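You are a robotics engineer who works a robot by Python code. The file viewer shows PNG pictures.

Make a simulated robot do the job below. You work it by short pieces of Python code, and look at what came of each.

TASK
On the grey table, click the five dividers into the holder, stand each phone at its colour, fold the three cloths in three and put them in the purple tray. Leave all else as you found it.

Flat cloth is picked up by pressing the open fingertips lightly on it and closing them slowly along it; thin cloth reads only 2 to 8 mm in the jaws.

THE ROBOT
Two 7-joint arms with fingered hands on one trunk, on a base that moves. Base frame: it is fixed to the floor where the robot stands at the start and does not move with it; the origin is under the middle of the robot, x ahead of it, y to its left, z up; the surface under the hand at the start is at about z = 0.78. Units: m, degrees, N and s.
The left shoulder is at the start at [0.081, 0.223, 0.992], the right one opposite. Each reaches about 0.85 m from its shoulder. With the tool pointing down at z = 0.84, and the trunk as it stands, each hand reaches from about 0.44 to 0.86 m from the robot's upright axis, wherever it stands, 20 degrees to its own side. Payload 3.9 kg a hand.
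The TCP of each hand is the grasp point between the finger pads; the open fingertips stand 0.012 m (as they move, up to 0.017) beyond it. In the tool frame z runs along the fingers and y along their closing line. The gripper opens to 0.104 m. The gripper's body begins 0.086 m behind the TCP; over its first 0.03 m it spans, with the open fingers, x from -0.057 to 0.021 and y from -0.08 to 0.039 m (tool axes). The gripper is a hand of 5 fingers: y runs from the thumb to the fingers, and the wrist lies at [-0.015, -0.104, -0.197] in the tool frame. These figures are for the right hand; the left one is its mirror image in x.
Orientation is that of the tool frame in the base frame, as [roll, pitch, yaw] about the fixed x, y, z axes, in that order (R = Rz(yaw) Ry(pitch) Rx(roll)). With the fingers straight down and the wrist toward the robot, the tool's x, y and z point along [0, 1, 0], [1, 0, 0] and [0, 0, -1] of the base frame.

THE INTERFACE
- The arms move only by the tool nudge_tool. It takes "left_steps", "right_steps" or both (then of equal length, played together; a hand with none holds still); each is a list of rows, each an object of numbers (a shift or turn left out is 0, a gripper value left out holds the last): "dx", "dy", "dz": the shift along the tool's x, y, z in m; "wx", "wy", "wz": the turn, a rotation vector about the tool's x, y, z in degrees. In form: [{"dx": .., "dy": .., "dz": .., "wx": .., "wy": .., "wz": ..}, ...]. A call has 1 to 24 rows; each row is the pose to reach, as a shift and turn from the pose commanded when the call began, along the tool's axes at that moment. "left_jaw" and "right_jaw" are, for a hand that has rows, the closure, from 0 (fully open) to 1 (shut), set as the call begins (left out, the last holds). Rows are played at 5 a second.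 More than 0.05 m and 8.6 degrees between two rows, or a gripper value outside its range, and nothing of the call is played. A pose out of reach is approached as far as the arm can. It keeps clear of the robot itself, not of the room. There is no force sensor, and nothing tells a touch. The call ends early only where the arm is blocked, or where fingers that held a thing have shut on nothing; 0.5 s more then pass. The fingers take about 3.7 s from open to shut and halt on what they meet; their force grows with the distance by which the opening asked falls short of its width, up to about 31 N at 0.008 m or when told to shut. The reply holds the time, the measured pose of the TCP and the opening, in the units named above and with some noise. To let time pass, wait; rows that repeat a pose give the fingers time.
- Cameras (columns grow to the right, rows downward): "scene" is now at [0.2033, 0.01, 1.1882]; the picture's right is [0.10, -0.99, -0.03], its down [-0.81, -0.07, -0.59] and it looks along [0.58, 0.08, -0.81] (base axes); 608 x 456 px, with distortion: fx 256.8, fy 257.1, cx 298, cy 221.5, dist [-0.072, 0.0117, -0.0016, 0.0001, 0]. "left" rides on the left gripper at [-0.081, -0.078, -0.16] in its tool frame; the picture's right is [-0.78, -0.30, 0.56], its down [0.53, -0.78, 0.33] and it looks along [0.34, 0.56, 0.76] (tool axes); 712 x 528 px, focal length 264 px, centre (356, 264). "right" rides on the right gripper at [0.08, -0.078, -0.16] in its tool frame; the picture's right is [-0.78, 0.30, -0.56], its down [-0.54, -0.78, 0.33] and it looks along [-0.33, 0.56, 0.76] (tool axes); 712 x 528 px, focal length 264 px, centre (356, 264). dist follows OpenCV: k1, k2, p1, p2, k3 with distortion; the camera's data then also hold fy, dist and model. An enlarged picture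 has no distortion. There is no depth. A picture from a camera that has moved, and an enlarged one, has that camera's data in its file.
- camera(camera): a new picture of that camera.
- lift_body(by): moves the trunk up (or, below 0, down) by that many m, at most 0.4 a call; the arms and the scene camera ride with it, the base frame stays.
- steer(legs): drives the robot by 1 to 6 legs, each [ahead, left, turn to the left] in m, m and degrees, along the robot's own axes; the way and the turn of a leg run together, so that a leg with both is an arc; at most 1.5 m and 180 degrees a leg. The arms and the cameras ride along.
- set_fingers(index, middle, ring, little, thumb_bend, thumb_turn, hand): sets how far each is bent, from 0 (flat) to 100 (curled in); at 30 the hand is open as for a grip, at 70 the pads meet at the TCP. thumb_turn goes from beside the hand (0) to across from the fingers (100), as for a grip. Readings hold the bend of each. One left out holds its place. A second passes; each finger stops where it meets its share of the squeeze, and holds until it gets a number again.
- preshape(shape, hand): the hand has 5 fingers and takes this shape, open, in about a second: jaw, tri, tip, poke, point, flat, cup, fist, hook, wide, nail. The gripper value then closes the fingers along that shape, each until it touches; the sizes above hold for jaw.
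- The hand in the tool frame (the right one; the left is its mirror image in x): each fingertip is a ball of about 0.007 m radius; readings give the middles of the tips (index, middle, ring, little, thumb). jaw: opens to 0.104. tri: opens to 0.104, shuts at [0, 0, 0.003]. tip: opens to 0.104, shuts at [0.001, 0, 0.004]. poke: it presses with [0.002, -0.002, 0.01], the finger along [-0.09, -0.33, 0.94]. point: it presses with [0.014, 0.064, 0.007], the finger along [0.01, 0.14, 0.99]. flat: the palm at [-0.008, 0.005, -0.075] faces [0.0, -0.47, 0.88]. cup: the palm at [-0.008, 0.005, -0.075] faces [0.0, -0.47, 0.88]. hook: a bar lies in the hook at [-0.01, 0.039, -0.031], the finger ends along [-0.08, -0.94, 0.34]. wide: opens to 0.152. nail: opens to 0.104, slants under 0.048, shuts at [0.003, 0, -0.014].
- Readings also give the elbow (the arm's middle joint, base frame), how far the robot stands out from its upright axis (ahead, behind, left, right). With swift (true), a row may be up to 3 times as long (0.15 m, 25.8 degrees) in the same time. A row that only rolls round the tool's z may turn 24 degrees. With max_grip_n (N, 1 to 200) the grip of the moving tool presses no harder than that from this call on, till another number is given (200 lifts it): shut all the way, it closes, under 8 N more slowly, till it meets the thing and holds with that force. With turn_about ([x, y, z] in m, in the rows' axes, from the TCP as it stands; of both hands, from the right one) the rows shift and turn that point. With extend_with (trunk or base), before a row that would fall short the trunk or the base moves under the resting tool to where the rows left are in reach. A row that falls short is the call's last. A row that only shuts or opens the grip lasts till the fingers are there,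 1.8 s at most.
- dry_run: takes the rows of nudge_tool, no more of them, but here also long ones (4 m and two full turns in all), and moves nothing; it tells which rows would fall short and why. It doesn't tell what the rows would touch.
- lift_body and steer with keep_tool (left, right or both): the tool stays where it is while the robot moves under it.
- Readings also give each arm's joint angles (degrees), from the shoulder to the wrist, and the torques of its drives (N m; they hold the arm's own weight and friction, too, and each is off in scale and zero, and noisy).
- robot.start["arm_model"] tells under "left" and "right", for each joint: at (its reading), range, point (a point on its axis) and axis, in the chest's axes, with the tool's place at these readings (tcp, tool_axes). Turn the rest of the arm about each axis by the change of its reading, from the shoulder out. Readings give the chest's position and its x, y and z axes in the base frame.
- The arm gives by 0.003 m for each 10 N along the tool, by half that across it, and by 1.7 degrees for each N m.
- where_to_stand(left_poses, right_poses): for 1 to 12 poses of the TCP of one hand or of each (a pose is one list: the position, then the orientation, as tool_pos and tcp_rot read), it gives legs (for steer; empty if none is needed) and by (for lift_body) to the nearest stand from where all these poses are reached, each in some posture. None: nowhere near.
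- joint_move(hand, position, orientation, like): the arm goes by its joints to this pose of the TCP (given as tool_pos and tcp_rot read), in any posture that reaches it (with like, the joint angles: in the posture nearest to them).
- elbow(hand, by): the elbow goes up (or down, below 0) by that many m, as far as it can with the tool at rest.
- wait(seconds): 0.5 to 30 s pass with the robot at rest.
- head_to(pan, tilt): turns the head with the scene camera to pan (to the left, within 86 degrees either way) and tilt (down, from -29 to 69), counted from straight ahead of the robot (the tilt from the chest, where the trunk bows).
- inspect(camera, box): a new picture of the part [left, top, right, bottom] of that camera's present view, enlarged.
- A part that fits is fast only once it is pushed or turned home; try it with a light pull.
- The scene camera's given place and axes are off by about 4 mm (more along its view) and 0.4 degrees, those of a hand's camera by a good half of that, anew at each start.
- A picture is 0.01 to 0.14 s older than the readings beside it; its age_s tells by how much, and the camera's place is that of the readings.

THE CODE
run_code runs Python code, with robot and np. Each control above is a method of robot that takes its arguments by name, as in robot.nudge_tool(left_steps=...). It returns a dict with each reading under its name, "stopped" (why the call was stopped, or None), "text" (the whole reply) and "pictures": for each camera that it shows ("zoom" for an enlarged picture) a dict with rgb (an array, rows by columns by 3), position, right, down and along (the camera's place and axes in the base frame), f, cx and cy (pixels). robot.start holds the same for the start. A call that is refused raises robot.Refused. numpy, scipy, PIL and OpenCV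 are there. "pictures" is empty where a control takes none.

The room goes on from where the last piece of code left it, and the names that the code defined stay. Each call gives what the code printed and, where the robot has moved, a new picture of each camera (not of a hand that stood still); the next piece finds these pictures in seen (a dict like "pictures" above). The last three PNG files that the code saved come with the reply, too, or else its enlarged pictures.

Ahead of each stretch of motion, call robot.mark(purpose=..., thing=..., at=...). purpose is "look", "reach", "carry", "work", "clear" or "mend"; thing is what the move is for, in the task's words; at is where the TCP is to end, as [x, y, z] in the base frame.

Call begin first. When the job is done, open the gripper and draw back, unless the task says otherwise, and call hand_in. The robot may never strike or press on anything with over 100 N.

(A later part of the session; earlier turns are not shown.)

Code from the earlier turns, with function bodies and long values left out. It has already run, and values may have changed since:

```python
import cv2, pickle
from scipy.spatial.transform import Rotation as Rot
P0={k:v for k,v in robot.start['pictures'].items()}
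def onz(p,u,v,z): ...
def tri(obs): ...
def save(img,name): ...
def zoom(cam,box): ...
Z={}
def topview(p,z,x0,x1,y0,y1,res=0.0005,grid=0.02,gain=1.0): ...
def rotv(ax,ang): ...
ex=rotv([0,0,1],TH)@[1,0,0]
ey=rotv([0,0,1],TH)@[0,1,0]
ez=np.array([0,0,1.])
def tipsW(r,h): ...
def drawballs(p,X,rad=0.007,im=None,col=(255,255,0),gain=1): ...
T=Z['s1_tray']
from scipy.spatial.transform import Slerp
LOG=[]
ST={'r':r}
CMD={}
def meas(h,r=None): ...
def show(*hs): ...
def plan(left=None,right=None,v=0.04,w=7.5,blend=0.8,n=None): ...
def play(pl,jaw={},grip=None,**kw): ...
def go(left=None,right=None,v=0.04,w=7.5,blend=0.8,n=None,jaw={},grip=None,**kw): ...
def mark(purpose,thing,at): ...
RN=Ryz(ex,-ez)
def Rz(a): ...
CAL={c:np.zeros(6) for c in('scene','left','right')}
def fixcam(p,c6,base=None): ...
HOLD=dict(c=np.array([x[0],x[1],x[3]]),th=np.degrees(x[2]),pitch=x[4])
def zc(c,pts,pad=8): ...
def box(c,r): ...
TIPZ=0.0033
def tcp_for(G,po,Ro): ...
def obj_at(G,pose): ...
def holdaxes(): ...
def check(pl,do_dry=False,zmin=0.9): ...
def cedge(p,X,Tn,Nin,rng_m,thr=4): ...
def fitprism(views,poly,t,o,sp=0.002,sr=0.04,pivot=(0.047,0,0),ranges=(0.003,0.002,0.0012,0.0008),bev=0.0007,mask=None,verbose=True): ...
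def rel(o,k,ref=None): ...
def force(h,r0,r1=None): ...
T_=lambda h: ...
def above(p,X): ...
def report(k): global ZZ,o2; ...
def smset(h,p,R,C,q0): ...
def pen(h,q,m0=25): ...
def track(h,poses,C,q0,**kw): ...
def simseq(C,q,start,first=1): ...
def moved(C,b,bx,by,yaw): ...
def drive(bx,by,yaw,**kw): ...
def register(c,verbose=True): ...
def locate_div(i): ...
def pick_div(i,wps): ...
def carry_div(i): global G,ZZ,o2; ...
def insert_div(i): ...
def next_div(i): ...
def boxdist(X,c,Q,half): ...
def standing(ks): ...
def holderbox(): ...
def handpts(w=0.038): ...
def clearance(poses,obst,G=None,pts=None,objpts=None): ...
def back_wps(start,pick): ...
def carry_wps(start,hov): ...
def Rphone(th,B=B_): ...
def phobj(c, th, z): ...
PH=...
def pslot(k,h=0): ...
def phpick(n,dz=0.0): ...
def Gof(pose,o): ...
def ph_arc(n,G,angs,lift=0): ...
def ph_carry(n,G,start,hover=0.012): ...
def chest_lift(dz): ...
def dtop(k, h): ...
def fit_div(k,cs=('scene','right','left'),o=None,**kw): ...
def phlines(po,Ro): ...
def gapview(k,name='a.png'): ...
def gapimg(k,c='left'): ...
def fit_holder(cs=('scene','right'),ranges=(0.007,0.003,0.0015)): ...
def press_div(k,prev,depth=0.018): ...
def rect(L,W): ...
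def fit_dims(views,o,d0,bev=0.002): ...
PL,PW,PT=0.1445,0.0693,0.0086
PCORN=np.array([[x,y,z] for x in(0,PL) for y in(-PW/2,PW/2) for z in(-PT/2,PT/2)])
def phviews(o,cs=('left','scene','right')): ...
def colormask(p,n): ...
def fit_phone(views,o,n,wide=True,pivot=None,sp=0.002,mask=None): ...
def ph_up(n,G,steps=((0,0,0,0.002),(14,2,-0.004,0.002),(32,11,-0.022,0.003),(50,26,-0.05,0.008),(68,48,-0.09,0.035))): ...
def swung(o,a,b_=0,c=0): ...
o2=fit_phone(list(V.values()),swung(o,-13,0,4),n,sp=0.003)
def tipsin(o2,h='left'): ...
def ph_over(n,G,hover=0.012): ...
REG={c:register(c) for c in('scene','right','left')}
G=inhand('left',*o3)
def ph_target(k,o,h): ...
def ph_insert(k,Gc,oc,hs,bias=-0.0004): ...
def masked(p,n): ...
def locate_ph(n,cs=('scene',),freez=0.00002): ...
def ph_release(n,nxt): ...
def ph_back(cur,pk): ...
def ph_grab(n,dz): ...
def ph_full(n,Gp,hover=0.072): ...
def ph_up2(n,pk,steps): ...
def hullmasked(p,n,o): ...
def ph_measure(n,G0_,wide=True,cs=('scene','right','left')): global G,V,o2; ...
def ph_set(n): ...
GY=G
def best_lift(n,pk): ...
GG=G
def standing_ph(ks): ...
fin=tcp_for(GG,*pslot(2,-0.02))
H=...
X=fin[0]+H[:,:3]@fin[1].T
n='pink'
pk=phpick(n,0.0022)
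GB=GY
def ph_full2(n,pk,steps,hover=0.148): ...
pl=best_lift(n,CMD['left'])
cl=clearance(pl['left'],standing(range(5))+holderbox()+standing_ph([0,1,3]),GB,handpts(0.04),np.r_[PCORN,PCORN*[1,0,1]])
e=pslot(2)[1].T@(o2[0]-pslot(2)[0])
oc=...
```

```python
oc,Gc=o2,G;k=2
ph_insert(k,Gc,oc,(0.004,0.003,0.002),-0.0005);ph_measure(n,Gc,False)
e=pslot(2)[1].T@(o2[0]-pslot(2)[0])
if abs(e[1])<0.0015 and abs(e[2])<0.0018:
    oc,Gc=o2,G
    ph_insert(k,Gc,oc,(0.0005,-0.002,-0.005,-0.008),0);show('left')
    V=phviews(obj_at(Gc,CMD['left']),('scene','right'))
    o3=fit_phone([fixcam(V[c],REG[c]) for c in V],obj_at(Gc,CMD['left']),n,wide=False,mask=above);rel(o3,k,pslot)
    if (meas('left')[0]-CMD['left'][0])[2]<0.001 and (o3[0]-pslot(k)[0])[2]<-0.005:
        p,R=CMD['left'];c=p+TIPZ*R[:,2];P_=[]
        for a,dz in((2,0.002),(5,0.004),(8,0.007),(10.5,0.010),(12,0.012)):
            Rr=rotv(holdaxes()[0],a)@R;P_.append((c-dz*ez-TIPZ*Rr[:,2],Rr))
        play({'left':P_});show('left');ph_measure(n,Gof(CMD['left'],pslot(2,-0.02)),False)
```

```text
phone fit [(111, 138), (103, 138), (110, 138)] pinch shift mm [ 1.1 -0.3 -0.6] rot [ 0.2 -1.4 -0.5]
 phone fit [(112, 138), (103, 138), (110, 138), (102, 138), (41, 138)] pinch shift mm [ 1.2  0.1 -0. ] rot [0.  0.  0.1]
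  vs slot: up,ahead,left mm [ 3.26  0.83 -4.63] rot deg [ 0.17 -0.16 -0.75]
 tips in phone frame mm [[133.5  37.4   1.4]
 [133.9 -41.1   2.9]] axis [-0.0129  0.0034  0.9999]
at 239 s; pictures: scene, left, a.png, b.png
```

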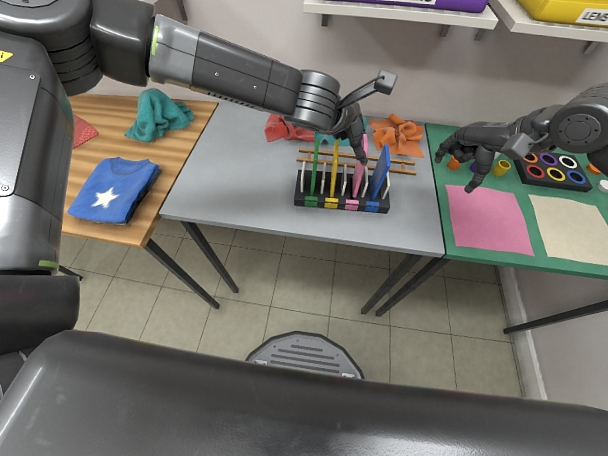

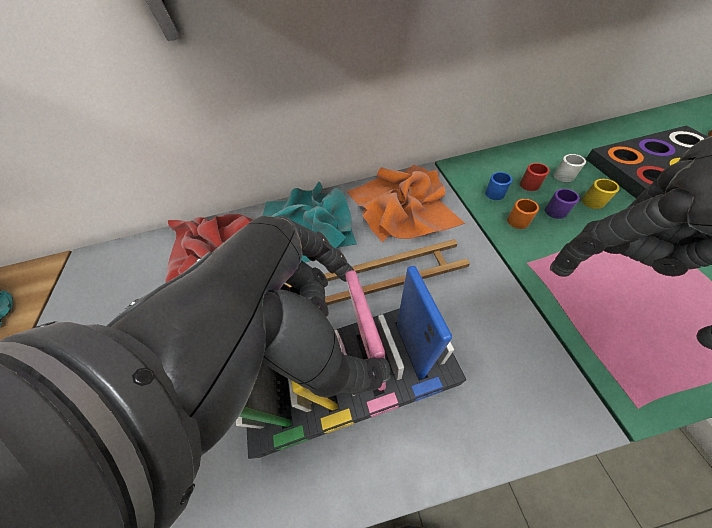

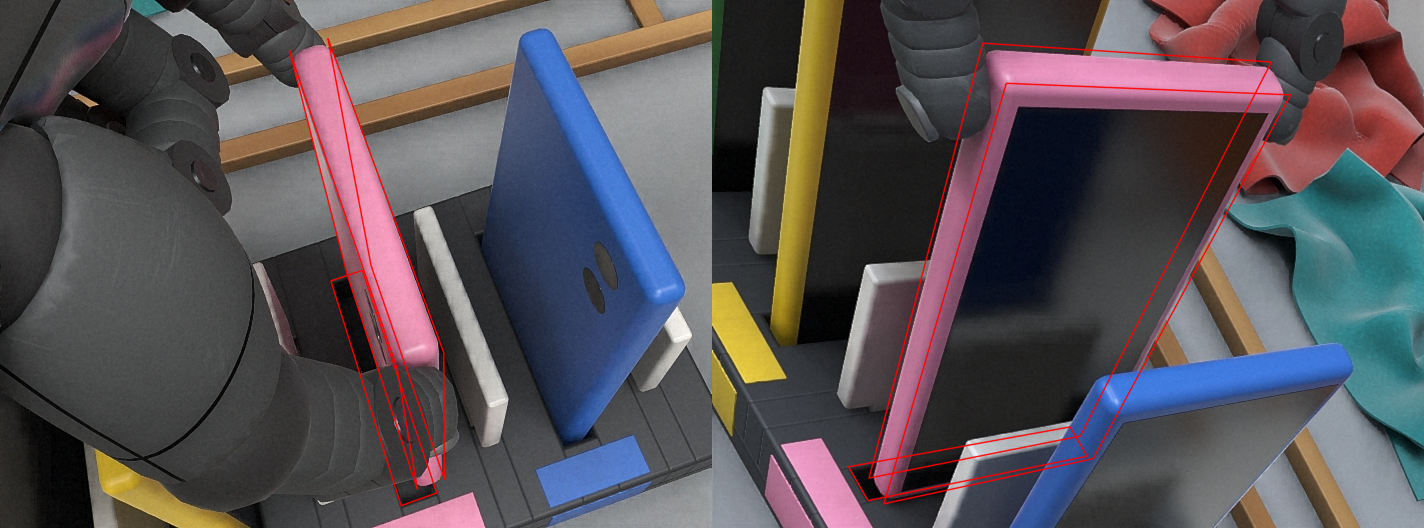

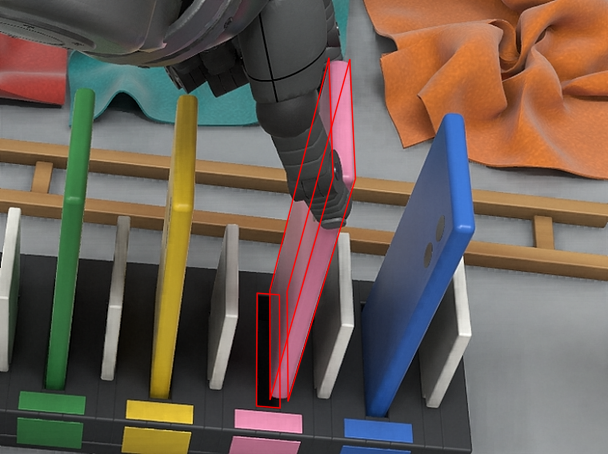

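```python
for i in range(2):
    ph_measure(n,G,False)
print([(l['t'],l['left_fingertips'][0],l['left_fingertips'][4],l['left_gripper_width'],l['left_tcp_rot'],l['left_tool_pos']) for l in LOG[-4:]])
```

```text
phone fit [(110, 138), (103, 138), (109, 138)] pinch shift mm [-0.2 -0.1  0. ] rot [-0.   0.  -0.1]
 phone fit [(110, 138), (103, 138), (110, 138), (101, 138), (37, 138)] pinch shift mm [ 1.1  0.1 -0. ] rot [0.1 0.  0.1]
  vs slot: up,ahead,left mm [ 3.25  0.86 -4.54] rot deg [ 0.25 -0.13 -0.76]
 tips in phone frame mm [[133.5  37.4   1.4]
 [133.9 -41.1   2.9]] axis [-0.0131  0.0028  0.9999]
 phone fit [(110, 138), (103, 138), (110, 138)] pinch shift mm [-0.1 -0.1  0. ] rot [-0.1 -0.  -0.1]
 phone fit [(110, 138), (103, 138), (110, 138), (100, 138), (41, 138)] pinch shift mm [ 1.2  0.1 -0. ] rot [0.1 0.  0.1]
  vs slot: up,ahead,left mm [ 3.26  0.85 -4.56] rot deg [ 0.23 -0.13 -0.76]
 tips in phone frame mm [[133.4  37.5   1.4]
 [133.9 -41.    2.9]] axis [-0.0132  0.0029  0.9999]
[(231.4, [0.0, 0.0389, 0.0037], [0.0021, -0.0395, 0.0033], 0.0626, [178.1, 15.0, 58.8], [0.46, 0.2093, 1.0177]), (236.0, [0.0, 0.0389, 0.0037], [-0.0007, -0.0399, 0.002], 0.0624, [-179.7, 29.4, 86.9], [0.4818, -0.004, 1.0211]), (237.7, [0.0, 0.0389, 0.0037], [0.0017, -0.0396, 0.0033], 0.0621, [-179.5, 29.3, 86.4], [0.4824, -0.0039, 0.9523]), (238.6, [0.0, 0.0389, 0.0037], [0.0017, -0.0396, 0.0033], 0.0627, [179.9, 29.6, 87.6], [0.4804, -0.0081, 0.9515])]
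at 239 s; pictures: a.png, b.png
```

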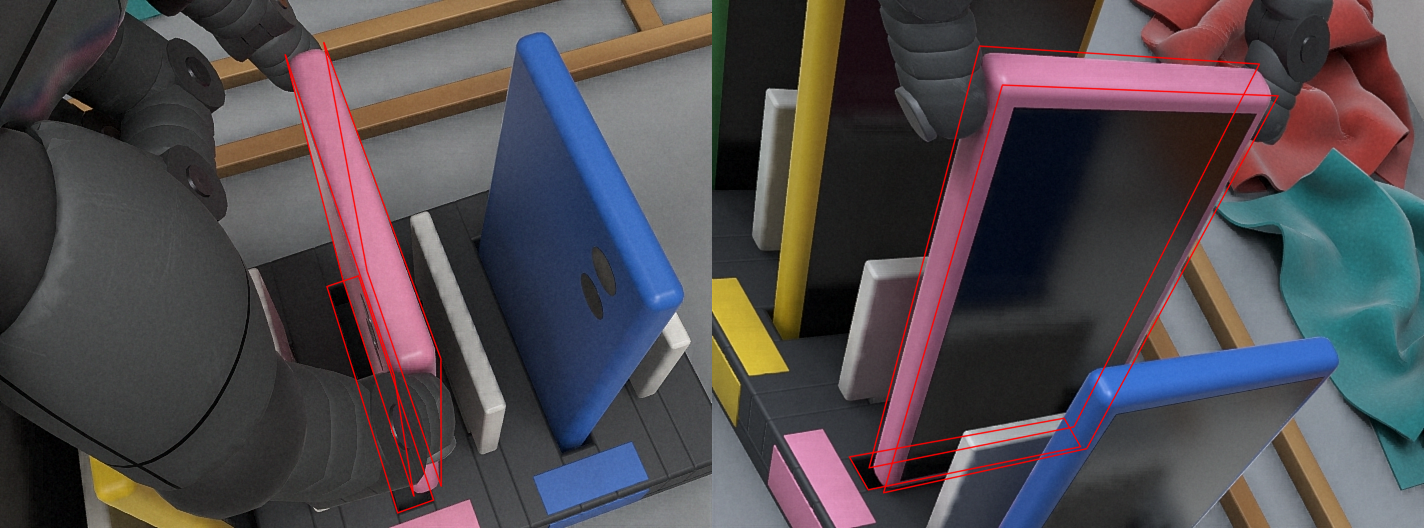

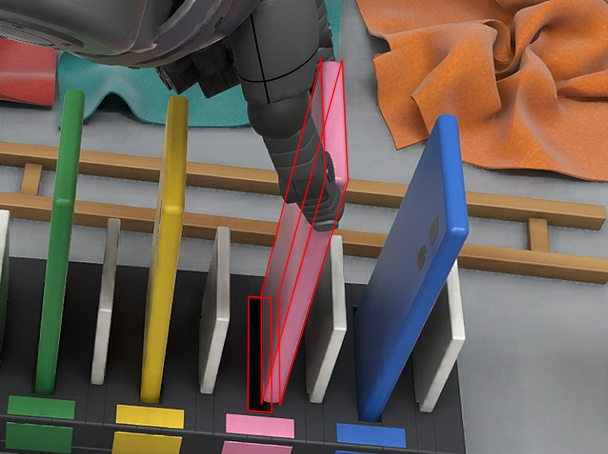

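```python
oc,Gc=o2,G;k=2
ph_insert(k,Gc,oc,(0.003,0.0025,0.002),-0.0005);show('left');ph_measure(n,Gc,False)
e=pslot(2)[1].T@(o2[0]-pslot(2)[0])
def finish_pink():
    oc,Gc=o2,G
    ph_insert(k,Gc,oc,(0.0005,-0.002,-0.005,-0.008),0);show('left')
    V=phviews(obj_at(Gc,CMD['left']),('scene','right'))
    o3=fit_phone([fixcam(V[c],REG[c]) for c in V],obj_at(Gc,CMD['left']),n,wide=False,mask=above);rel(o3,k,pslot)
    if (meas('left')[0]-CMD['left'][0])[2]<0.001 and (o3[0]-pslot(k)[0])[2]<-0.005:
        p,R=CMD['left'];c=p+TIPZ*R[:,2];P_=[]
        for a,dz in((2,0.002),(5,0.004),(8,0.007),(10.5,0.010),(12,0.012)):
            Rr=rotv(holdaxes()[0],a)@R;P_.append((c-dz*ez-TIPZ*Rr[:,2],Rr))
        play({'left':P_});show('left');ph_measure(n,Gof(CMD['left'],pslot(2,-0.02)),False)
if abs(e[1])<0.0015 and abs(e[2])<0.0018: finish_pink()
```

```text
left t 239.4 pos [ 0.4798 -0.0038  0.9497] err_mm [ 0.4  0.  -0.2] rot_err [-0.1 -0.1 -0. ] w 0.0627 q [114.6, 17.4, -120.2, 100.6, 55.5, -39.0, 120.3] bend [45.0, 100.0, 100.0, 100.0, 46.0, 100.0]
 phone fit [(103, 138), (112, 138), (99, 138)] pinch shift mm [-0.8  0.1  0.3] rot [ 0.2  1.3 -0. ]
 phone fit [(114, 138), (113, 138), (91, 138), (62, 138), (58, 138)] pinch shift mm [1.3 0.1 0. ] rot [-0.1 -0.1  0.1]
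  vs slot: up,ahead,left mm [1.5  0.07 2.73] rot deg [ 0.11  1.09 -0.74]
 tips in phone frame mm [[133.4  37.4   1.3]
 [133.8 -41.1   2.6]] axis [-0.0138 -0.0184  0.9997]
at 239 s; pictures: scene, left, a.png, b.png
```

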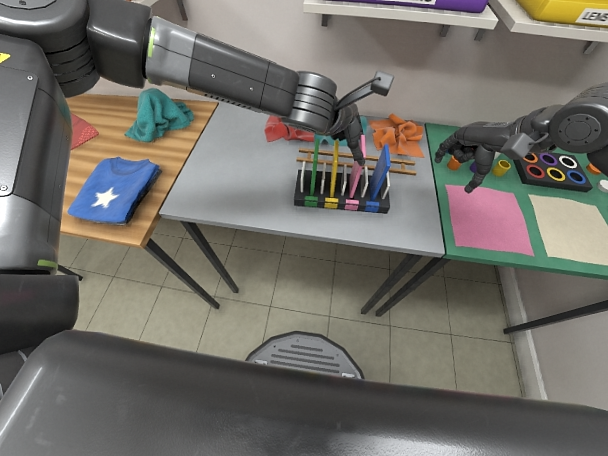

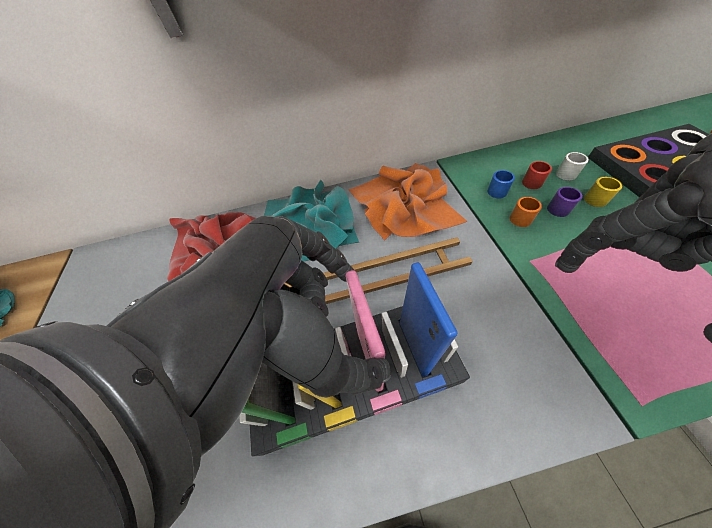

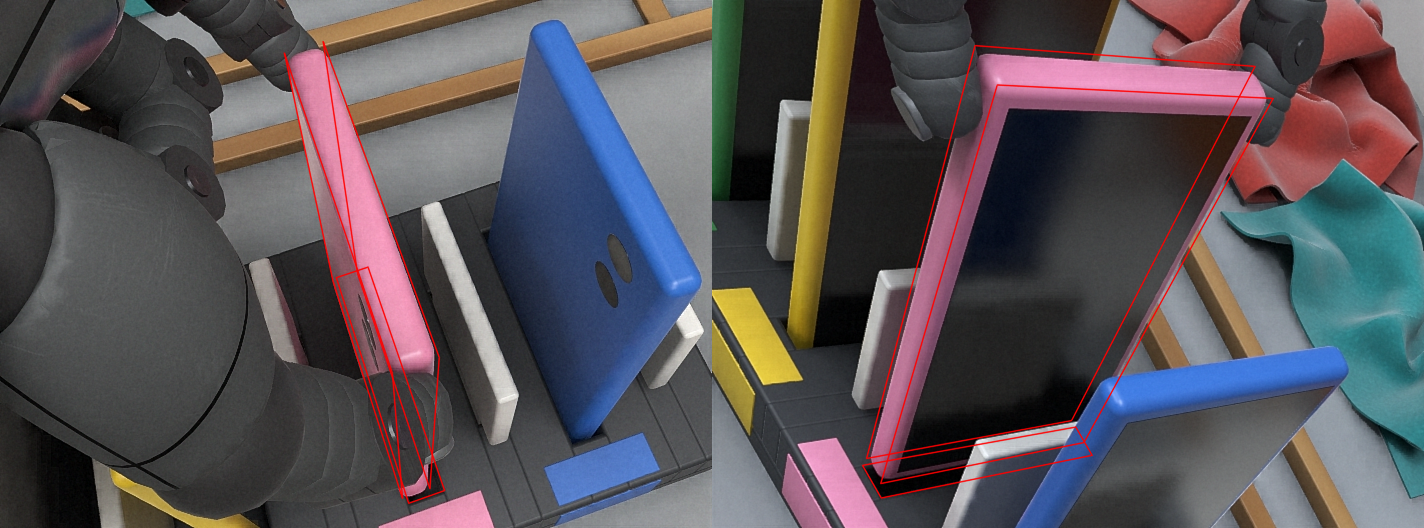

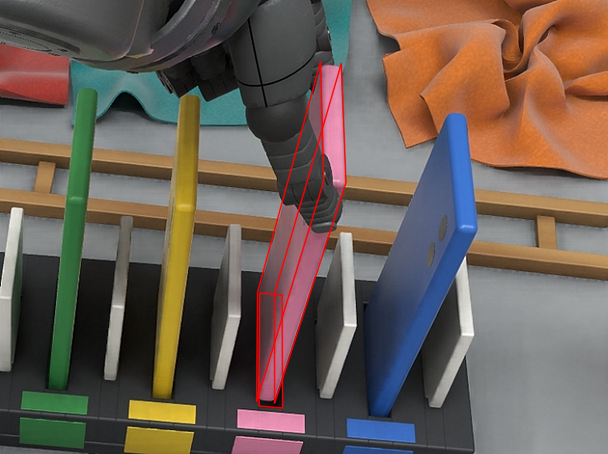

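```python
oc,Gc=o2,G;hy=holdaxes()[1]
def PT_(h,b): 
    t=tcp_for(Gc,*ph_target(2,oc,h));return (t[0]+b*hy,t[1])
play({'left':[PT_(0.0013,0.0022),PT_(0.001,0.0016),PT_(0.0003,0.0012),PT_(-0.0015,0.001),PT_(-0.004,0.001)]});show('left');ph_measure(n,Gc,False)
```

```text
left t 240.7 pos [ 0.4796 -0.0054  0.9445] err_mm [0.4 0.1 0.1] rot_err [-0.1 -0.1  0.1] w 0.0619 q [113.8, 17.1, -120.1, 100.4, 54.5, -39.2, 120.9] bend [45.0, 100.0, 100.0, 100.0, 47.0, 100.0]
 phone fit [(108, 138), (98, 138), (101, 138)] pinch shift mm [ 0.5  0.  -0.7] rot [ 1.3 -0.6  0.7]
 phone fit [(108, 138), (98, 138), (103, 138), (68, 138), (47, 138)] pinch shift mm [1.3 0.1 0. ] rot [0.  0.  0.1]
  vs slot: up,ahead,left mm [-3.28 -1.51 -0.99] rot deg [ 1.36  0.54 -0.05]
 tips in phone frame mm [[133.4  37.2   1.3]
 [134.7 -41.9   2.1]] axis [-0.0012 -0.0093  1.    ]
at 241 s; pictures: scene, left, a.png, b.png
```

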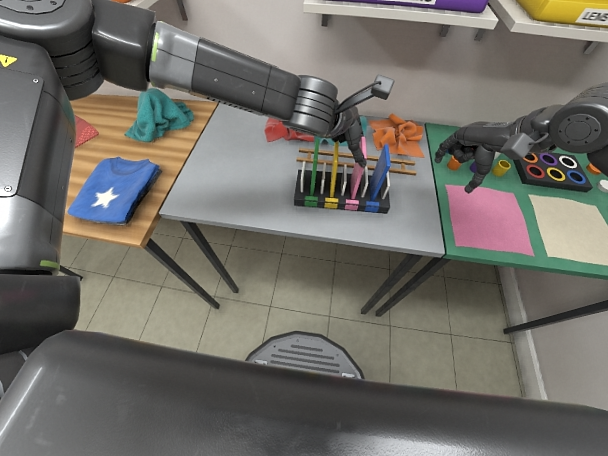

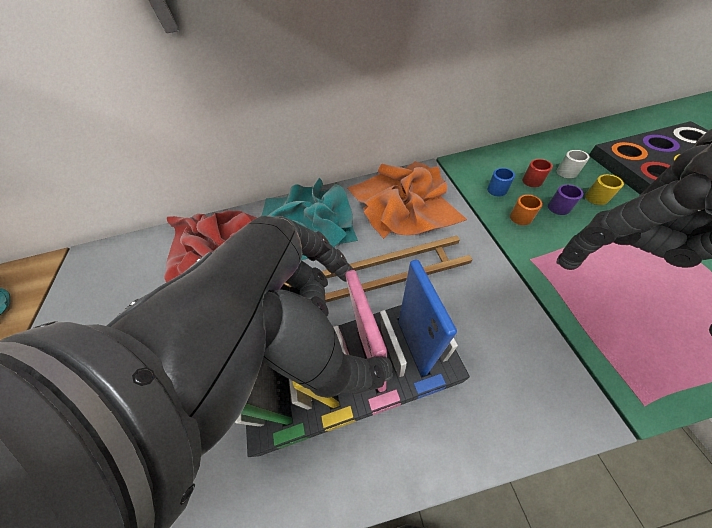

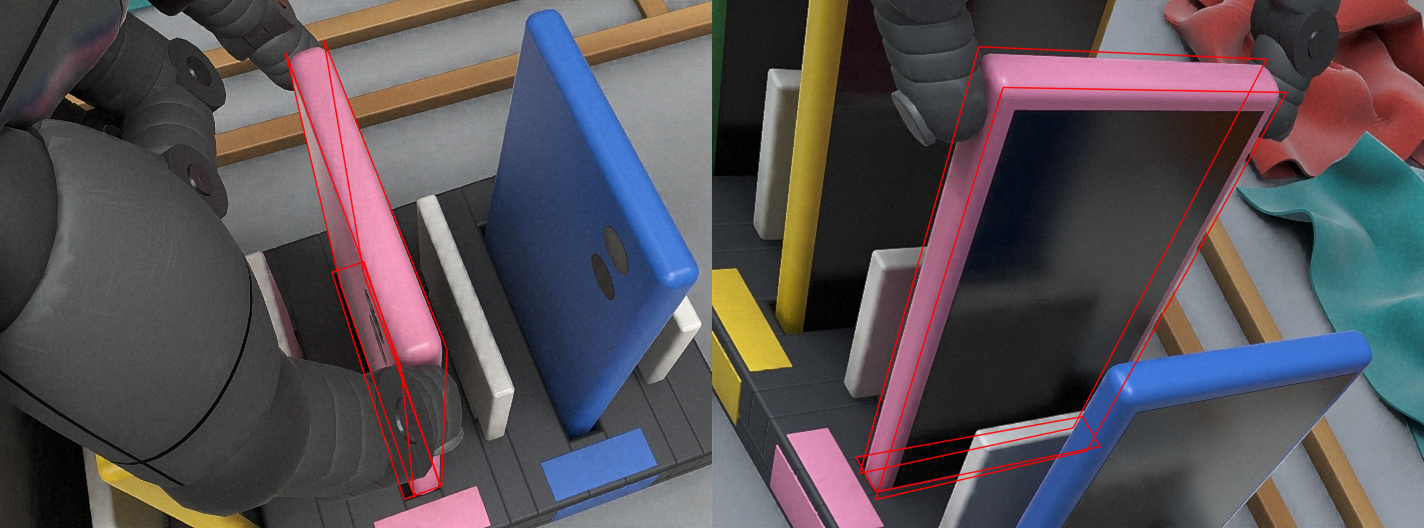

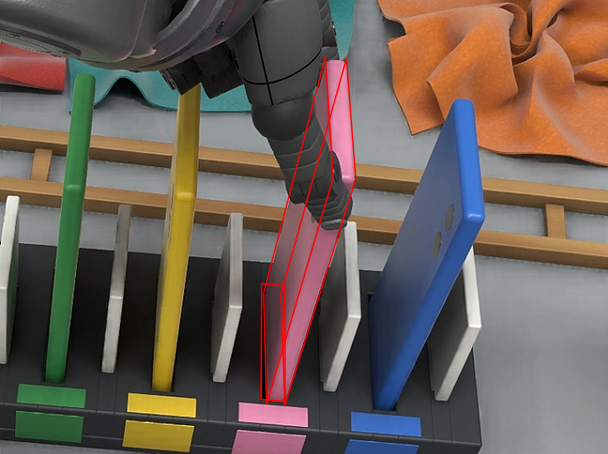

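```python
p,R=CMD['left'];c=p+TIPZ*R[:,2]+0.0006*holdaxes()[0];P_=[]
for a,dz in((0,0.003),(1,0.006),(4,0.009),(8,0.012),(11,0.0145),(12,0.0162)):
    Rr=rotv(holdaxes()[0],a)@R;P_.append((c-dz*ez-TIPZ*Rr[:,2],Rr))
play({'left':P_});show('left');ph_measure(n,Gof(CMD['left'],pslot(2,-0.02)),False)
```

```text
left t 243.1 pos [ 0.4799 -0.0063  0.9281] err_mm [ 0.1 -0.1 -0.4] rot_err [-0.2  0.1  0.1] w 0.0611 q [113.7, 11.2, -118.9, 95.9, 63.4, -48.7, 109.6] bend [45.0, 100.0, 100.0, 100.0, 48.0, 100.0]
 phone fit [(63, 138), (86, 138), (86, 138)] pinch shift mm [-0.3 -1.2 -2.1] rot [ 0.6  0.9 -0.2]
 phone fit [(63, 138), (86, 138), (84, 138), (11, 138), (45, 138)] pinch shift mm [ 1.3  0.1 -0. ] rot [-0.   0.   0.1]
  vs slot: up,ahead,left mm [-20.01  -0.9    0.13] rot deg [ 0.55  0.97 -0.1 ]
 tips in phone frame mm [[133.3  37.1   1.6]
 [134.5 -41.7   2.3]] axis [-0.0025 -0.0168  0.9999]
at 243 s; pictures: scene, left, a.png, b.png
```

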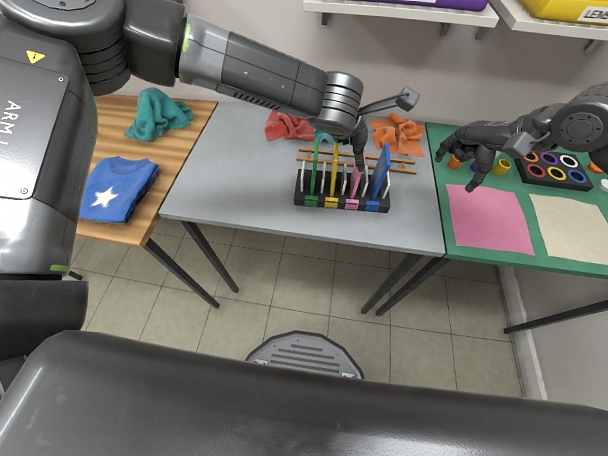

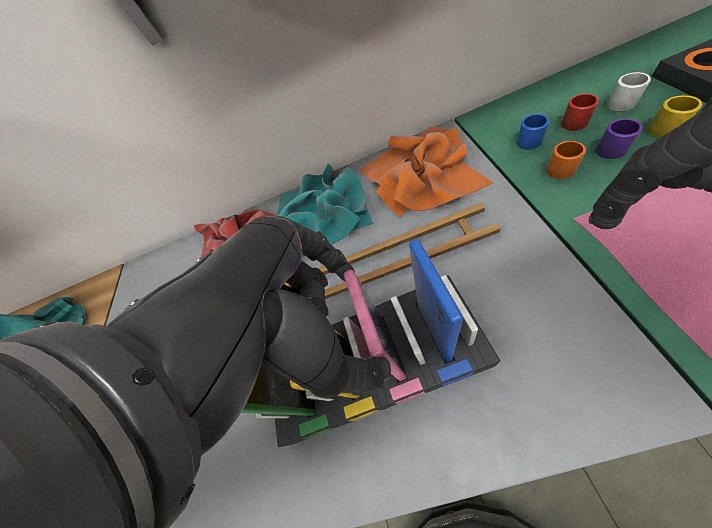

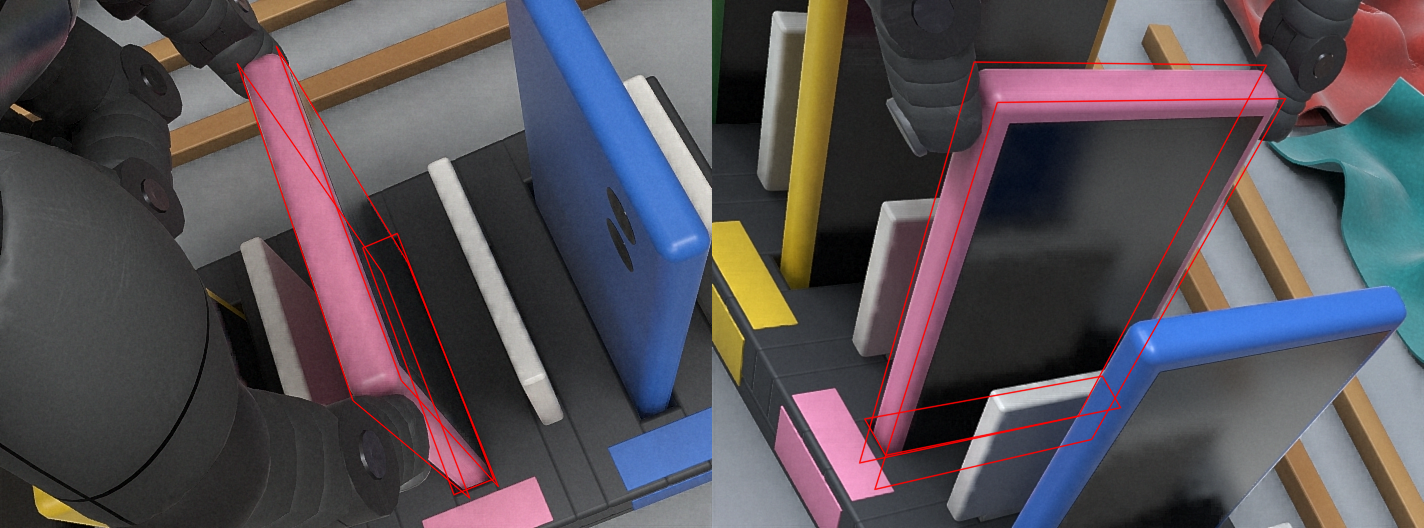

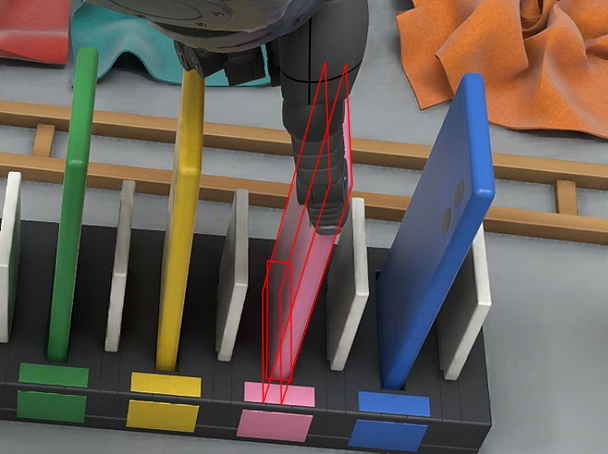

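```python
ph_release('pink',None)
p,R=CMD['left'];mark('clear','pink phone',[0.50,0.20,1.0])
pl=plan(left=[(p+[0,0.002,0.05],R),(np.array([0.50,0.20,1.0]),Rz(-25)@RN)],v=0.03)
if check(pl,True): play(pl)
show('left')
CB={'red':np.array([[0.66,0.27,0.78],[0.66,0.08,0.78],[0.87,0.27,0.83],[0.87,0.08,0.83]]),'teal':np.array([[0.65,0.11,0.78],[0.65,-0.09,0.78],[0.85,0.11,0.83],[0.85,-0.09,0.83]]),'orange':np.array([[0.62,-0.08,0.78],[0.62,-0.27,0.78],[0.84,-0.08,0.83],[0.84,-0.27,0.83]])}
CV={}
for n,f in zip(CB,'abc'):
    CV[n]={c:zc(c,CB[n],2) for c in('scene','left','right')}
    save(np.hstack([cv2.resize(v['rgb'],(608,454)) if c=='scene' else v['rgb'][:454] for c,v in CV[n].items()][:1]+[CV[n]['right']['rgb'][:454]]),f+'.png')
```

```text
left 11 rows; elbow z min 1.238 end [0.2383 0.502  1.2605] margin min 26 ok True q [ 124.   41. -121.  102.   89.  -45.   37.]
dry 11 rows: every row is in reach
left fingertips at the last pose, as now bent (base frame): [[0.544, 0.174, 0.995], [0.502, 0.21, 1.05], [0.507, 0.225, 1.059], [0.512, 0.236, 1.065], [0.457, 0.225, 0.997]]
left t 247.1 pos [0.5    0.2002 0.9991] err_mm [-0.   0.2 -0.9] rot_err [-0.1 -0.  -0.1] w 0.0813 q [123.7, 41.7, -119.7, 102.5, 87.7, -45.3, 37.8] bend [38.0, 93.0, 95.0, 97.0, 39.0, 98.0]
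at 247 s; pictures: scene, left, a.png, b.png, c.png
```

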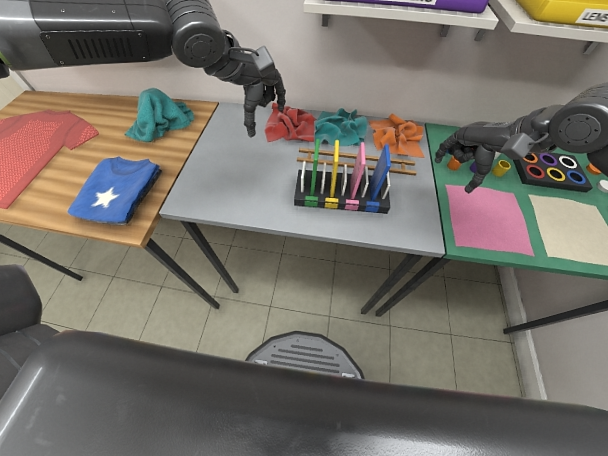

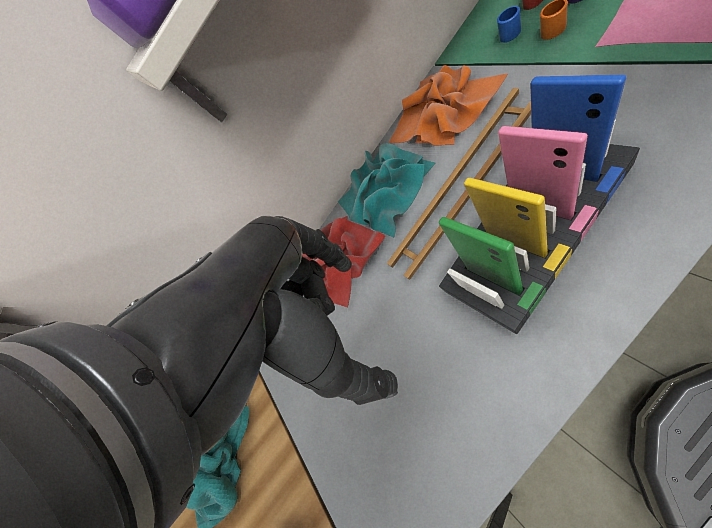

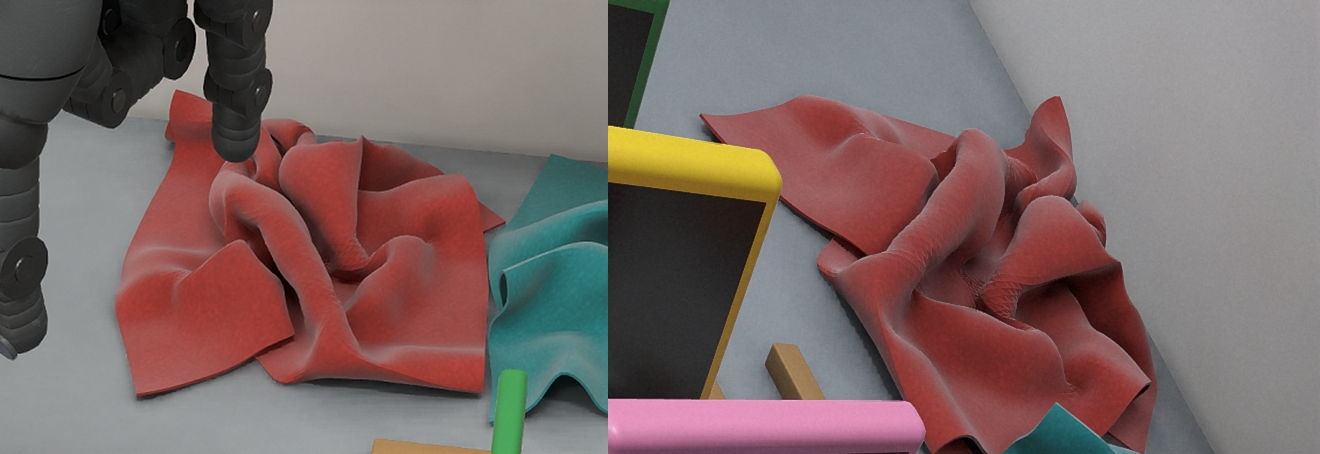

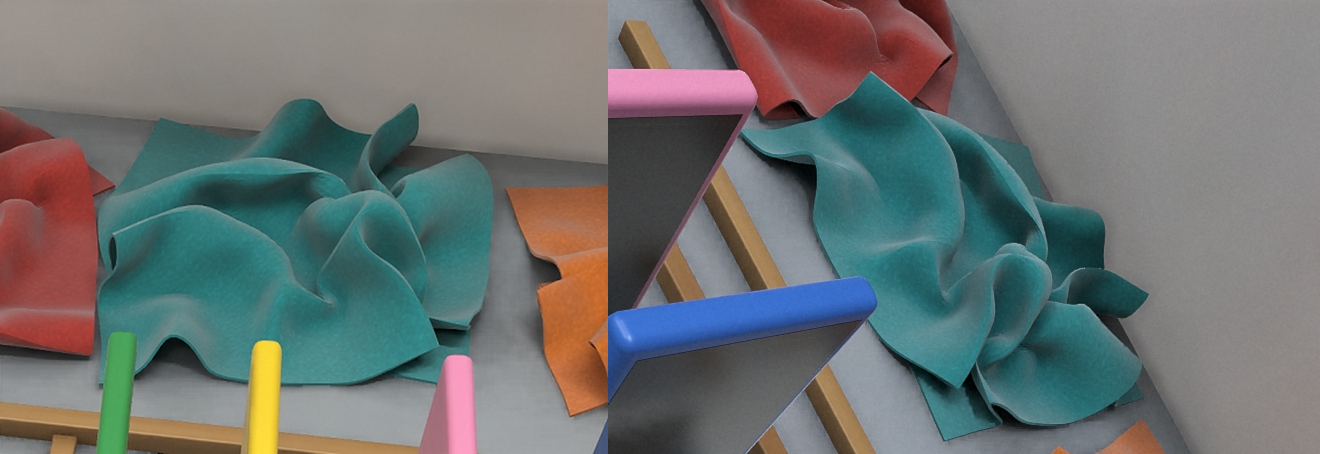

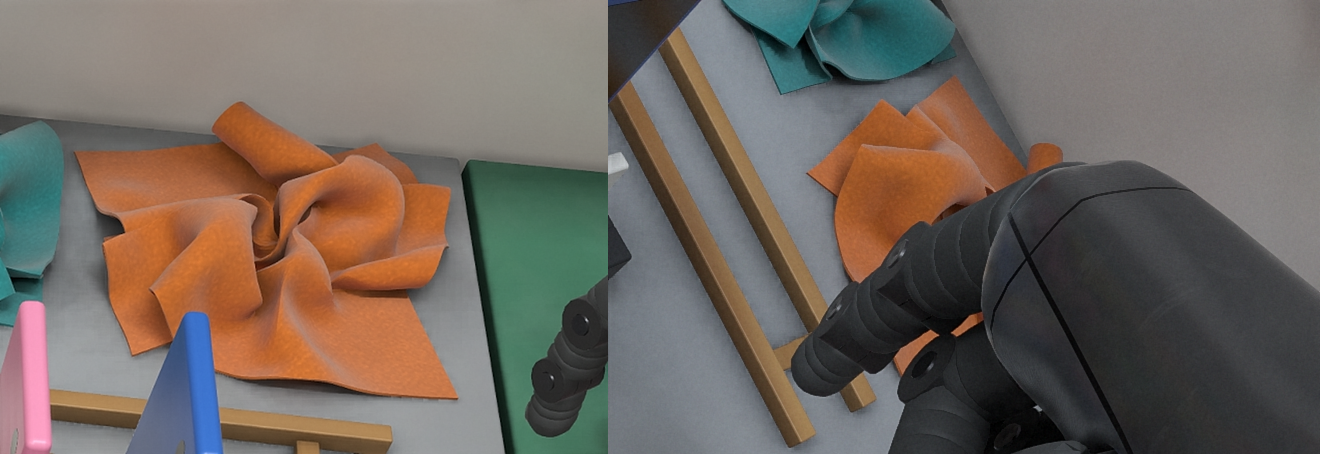

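```python
save(Z['tray2']['rgb'],'a.png')
Z['tray_l']=fixcam(zoom('left',[60,0,260,140]),CAL['left']);save(Z['tray_l']['rgb'],'b.png')
VR0=fixcam(P0['right'],CAL['right']);VL0=fixcam(P0['left'],CAL['left'])
save(np.vstack([topview(VR0,0.79,0.62,0.89,-0.28,0.29,0.0005,0.02),topview(VL0,0.79,0.62,0.89,-0.28,0.29,0.0005,0.02)]),'c.png')
```

```text
at 247 s; pictures: a.png, b.png, c.png
```

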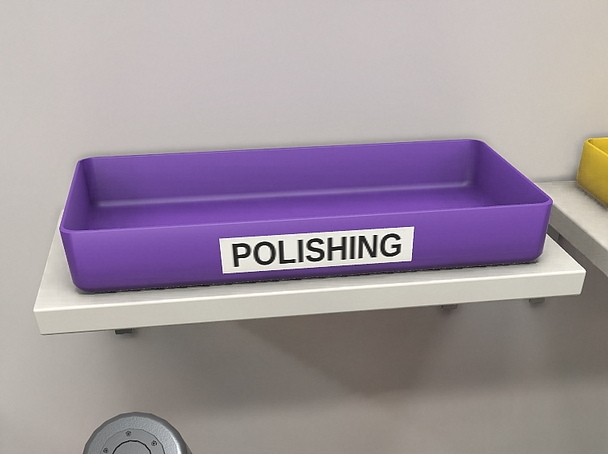

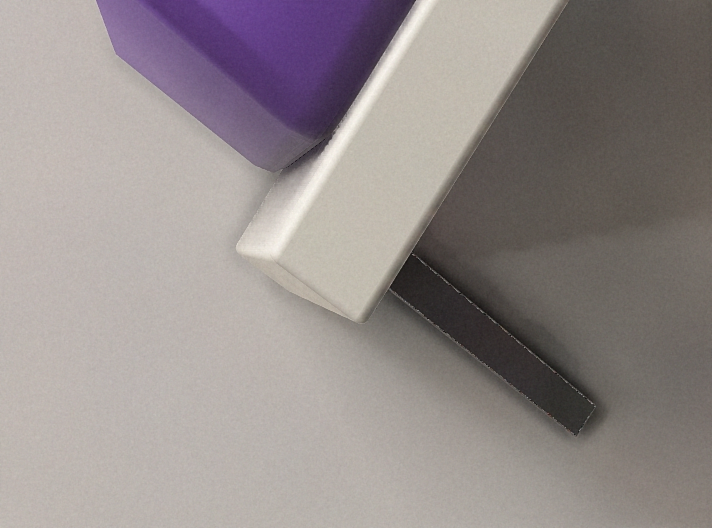

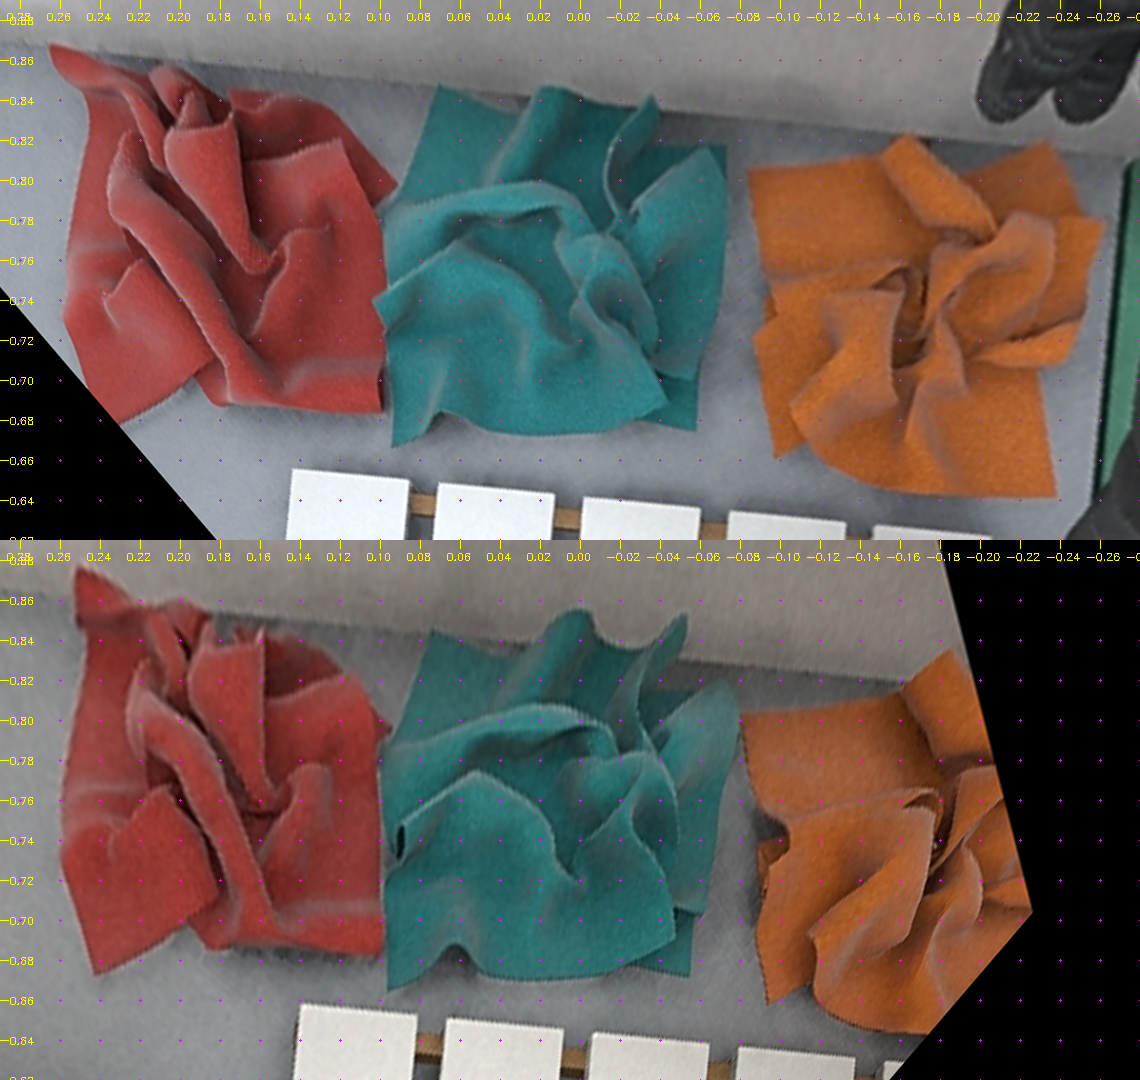

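```python
Tc=fixcam(T,CAL['scene']);T2=Z['tray2'];Rt=fixcam(Z['r_tray'],CAL['right'])
print('label TR',tri([(Tc,378,212),(T2,415,228),(Rt,633,117)]),'BR',tri([(Tc,377,240),(T2,412,260),(Rt,508,193)]))
print('shelf FL top',tri([(Tc,25,247),(T2,33,308),(Z['tray_l'],275,260)]),'bottom',tri([(Tc,26,268),(T2,41,334),(Z['tray_l'],362,321)]))
print('tray FL top',tri([(Tc,68,188),(T2,60,228)]),'BL',tri([(Tc,125,170),(T2,80,158)]))
for zt in(1.195,):
    for nm_,uv in dict(FL=(62,230),FR=(552,202),BL=(80,158),BR=(478,139),Fm=(300,217),Bm=(280,148)).items():
        X=onz(T2,*uv,zt);print(nm_,X,'u %.3f v %.3f'%(X@ex,X@ey))
r_=CV['red'];t_=CV['teal'];o_=CV['orange']
print('red NL',tri([(r_['scene'],137,397),(r_['right'],700-608,114)]))
print('red NR',onz(r_['scene'],484,392,0.783),' red FL',tri([(r_['scene'],176,90),(r_['right'],1058-608,96)]),'FR',tri([(r_['scene'],505,222),(r_['right'],1145-608,453)]))
print('teal NL',tri([(t_['scene'],100,386),(t_['right'],742-608,133)]),'NR',onz(t_['right'],945-608,440,0.783),'fold',tri([(t_['scene'],438,345),(t_['right'],960-608,387)]))
print('orange NL',tri([(o_['scene'],133,355),(o_['right'],807-608,173)]),'NR',onz(o_['scene'],457,399,0.783),'FL',tri([(o_['scene'],75,151),(o_['right'],955-608,75)]))
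```

```text
label TR (array([ 0.6607, -0.1208,  1.1813]), [0.0004, 0.0004, 0.0007]) BR (array([ 0.6644, -0.1223,  1.1593]), [0.0004, 0.0004, 0.0003])
shelf FL top (array([0.6776, 0.1341, 1.1486]), [0.0008, 0.001, 0.0007]) bottom (array([0.6739, 0.1336, 1.1333]), [0.0004, 0.0004, 0.0006])
tray FL top (array([0.696 , 0.1066, 1.1896]), [0.0004, 0.0004]) BL (array([0.851 , 0.0895, 1.1906]), [0.0003, 0.0003])
FL [0.6756 0.1039 1.195 ] u 0.662 v 0.168
FR [ 0.642  -0.2088  1.195 ] u 0.659 v -0.146
BL [0.8332 0.0888 1.195 ] u 0.821 v 0.168
BR [ 0.8008 -0.2254  1.195 ] u 0.819 v -0.148
Fm [ 0.6588 -0.0418  1.195 ] u 0.660 v 0.021
Bm [ 0.8187 -0.0645  1.195 ] u 0.821 v 0.014
red NL (array([0.6756, 0.2445, 0.785 ]), [0.001, 0.001])
red NR [0.6878 0.0988 0.783 ]  red FL (array([0.8471, 0.2455, 0.8133]), [0.0004, 0.0004]) FR (array([0.8032, 0.0927, 0.7837]), [0.0016, 0.0016])
teal NL (array([0.6729, 0.0955, 0.7806]), [0.0009, 0.0009]) NR [ 0.6775 -0.06    0.783 ] fold (array([ 0.69  , -0.0444,  0.7942]), [0.0007, 0.0007])
orange NL (array([ 0.6649, -0.1   ,  0.7808]), [0.0002, 0.0002]) NR [ 0.6418 -0.2422  0.783 ] FL (array([ 0.8129, -0.0855,  0.7815]), [0.0004, 0.0004])
at 247 s; pictures: none, as the robot has not moved
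```

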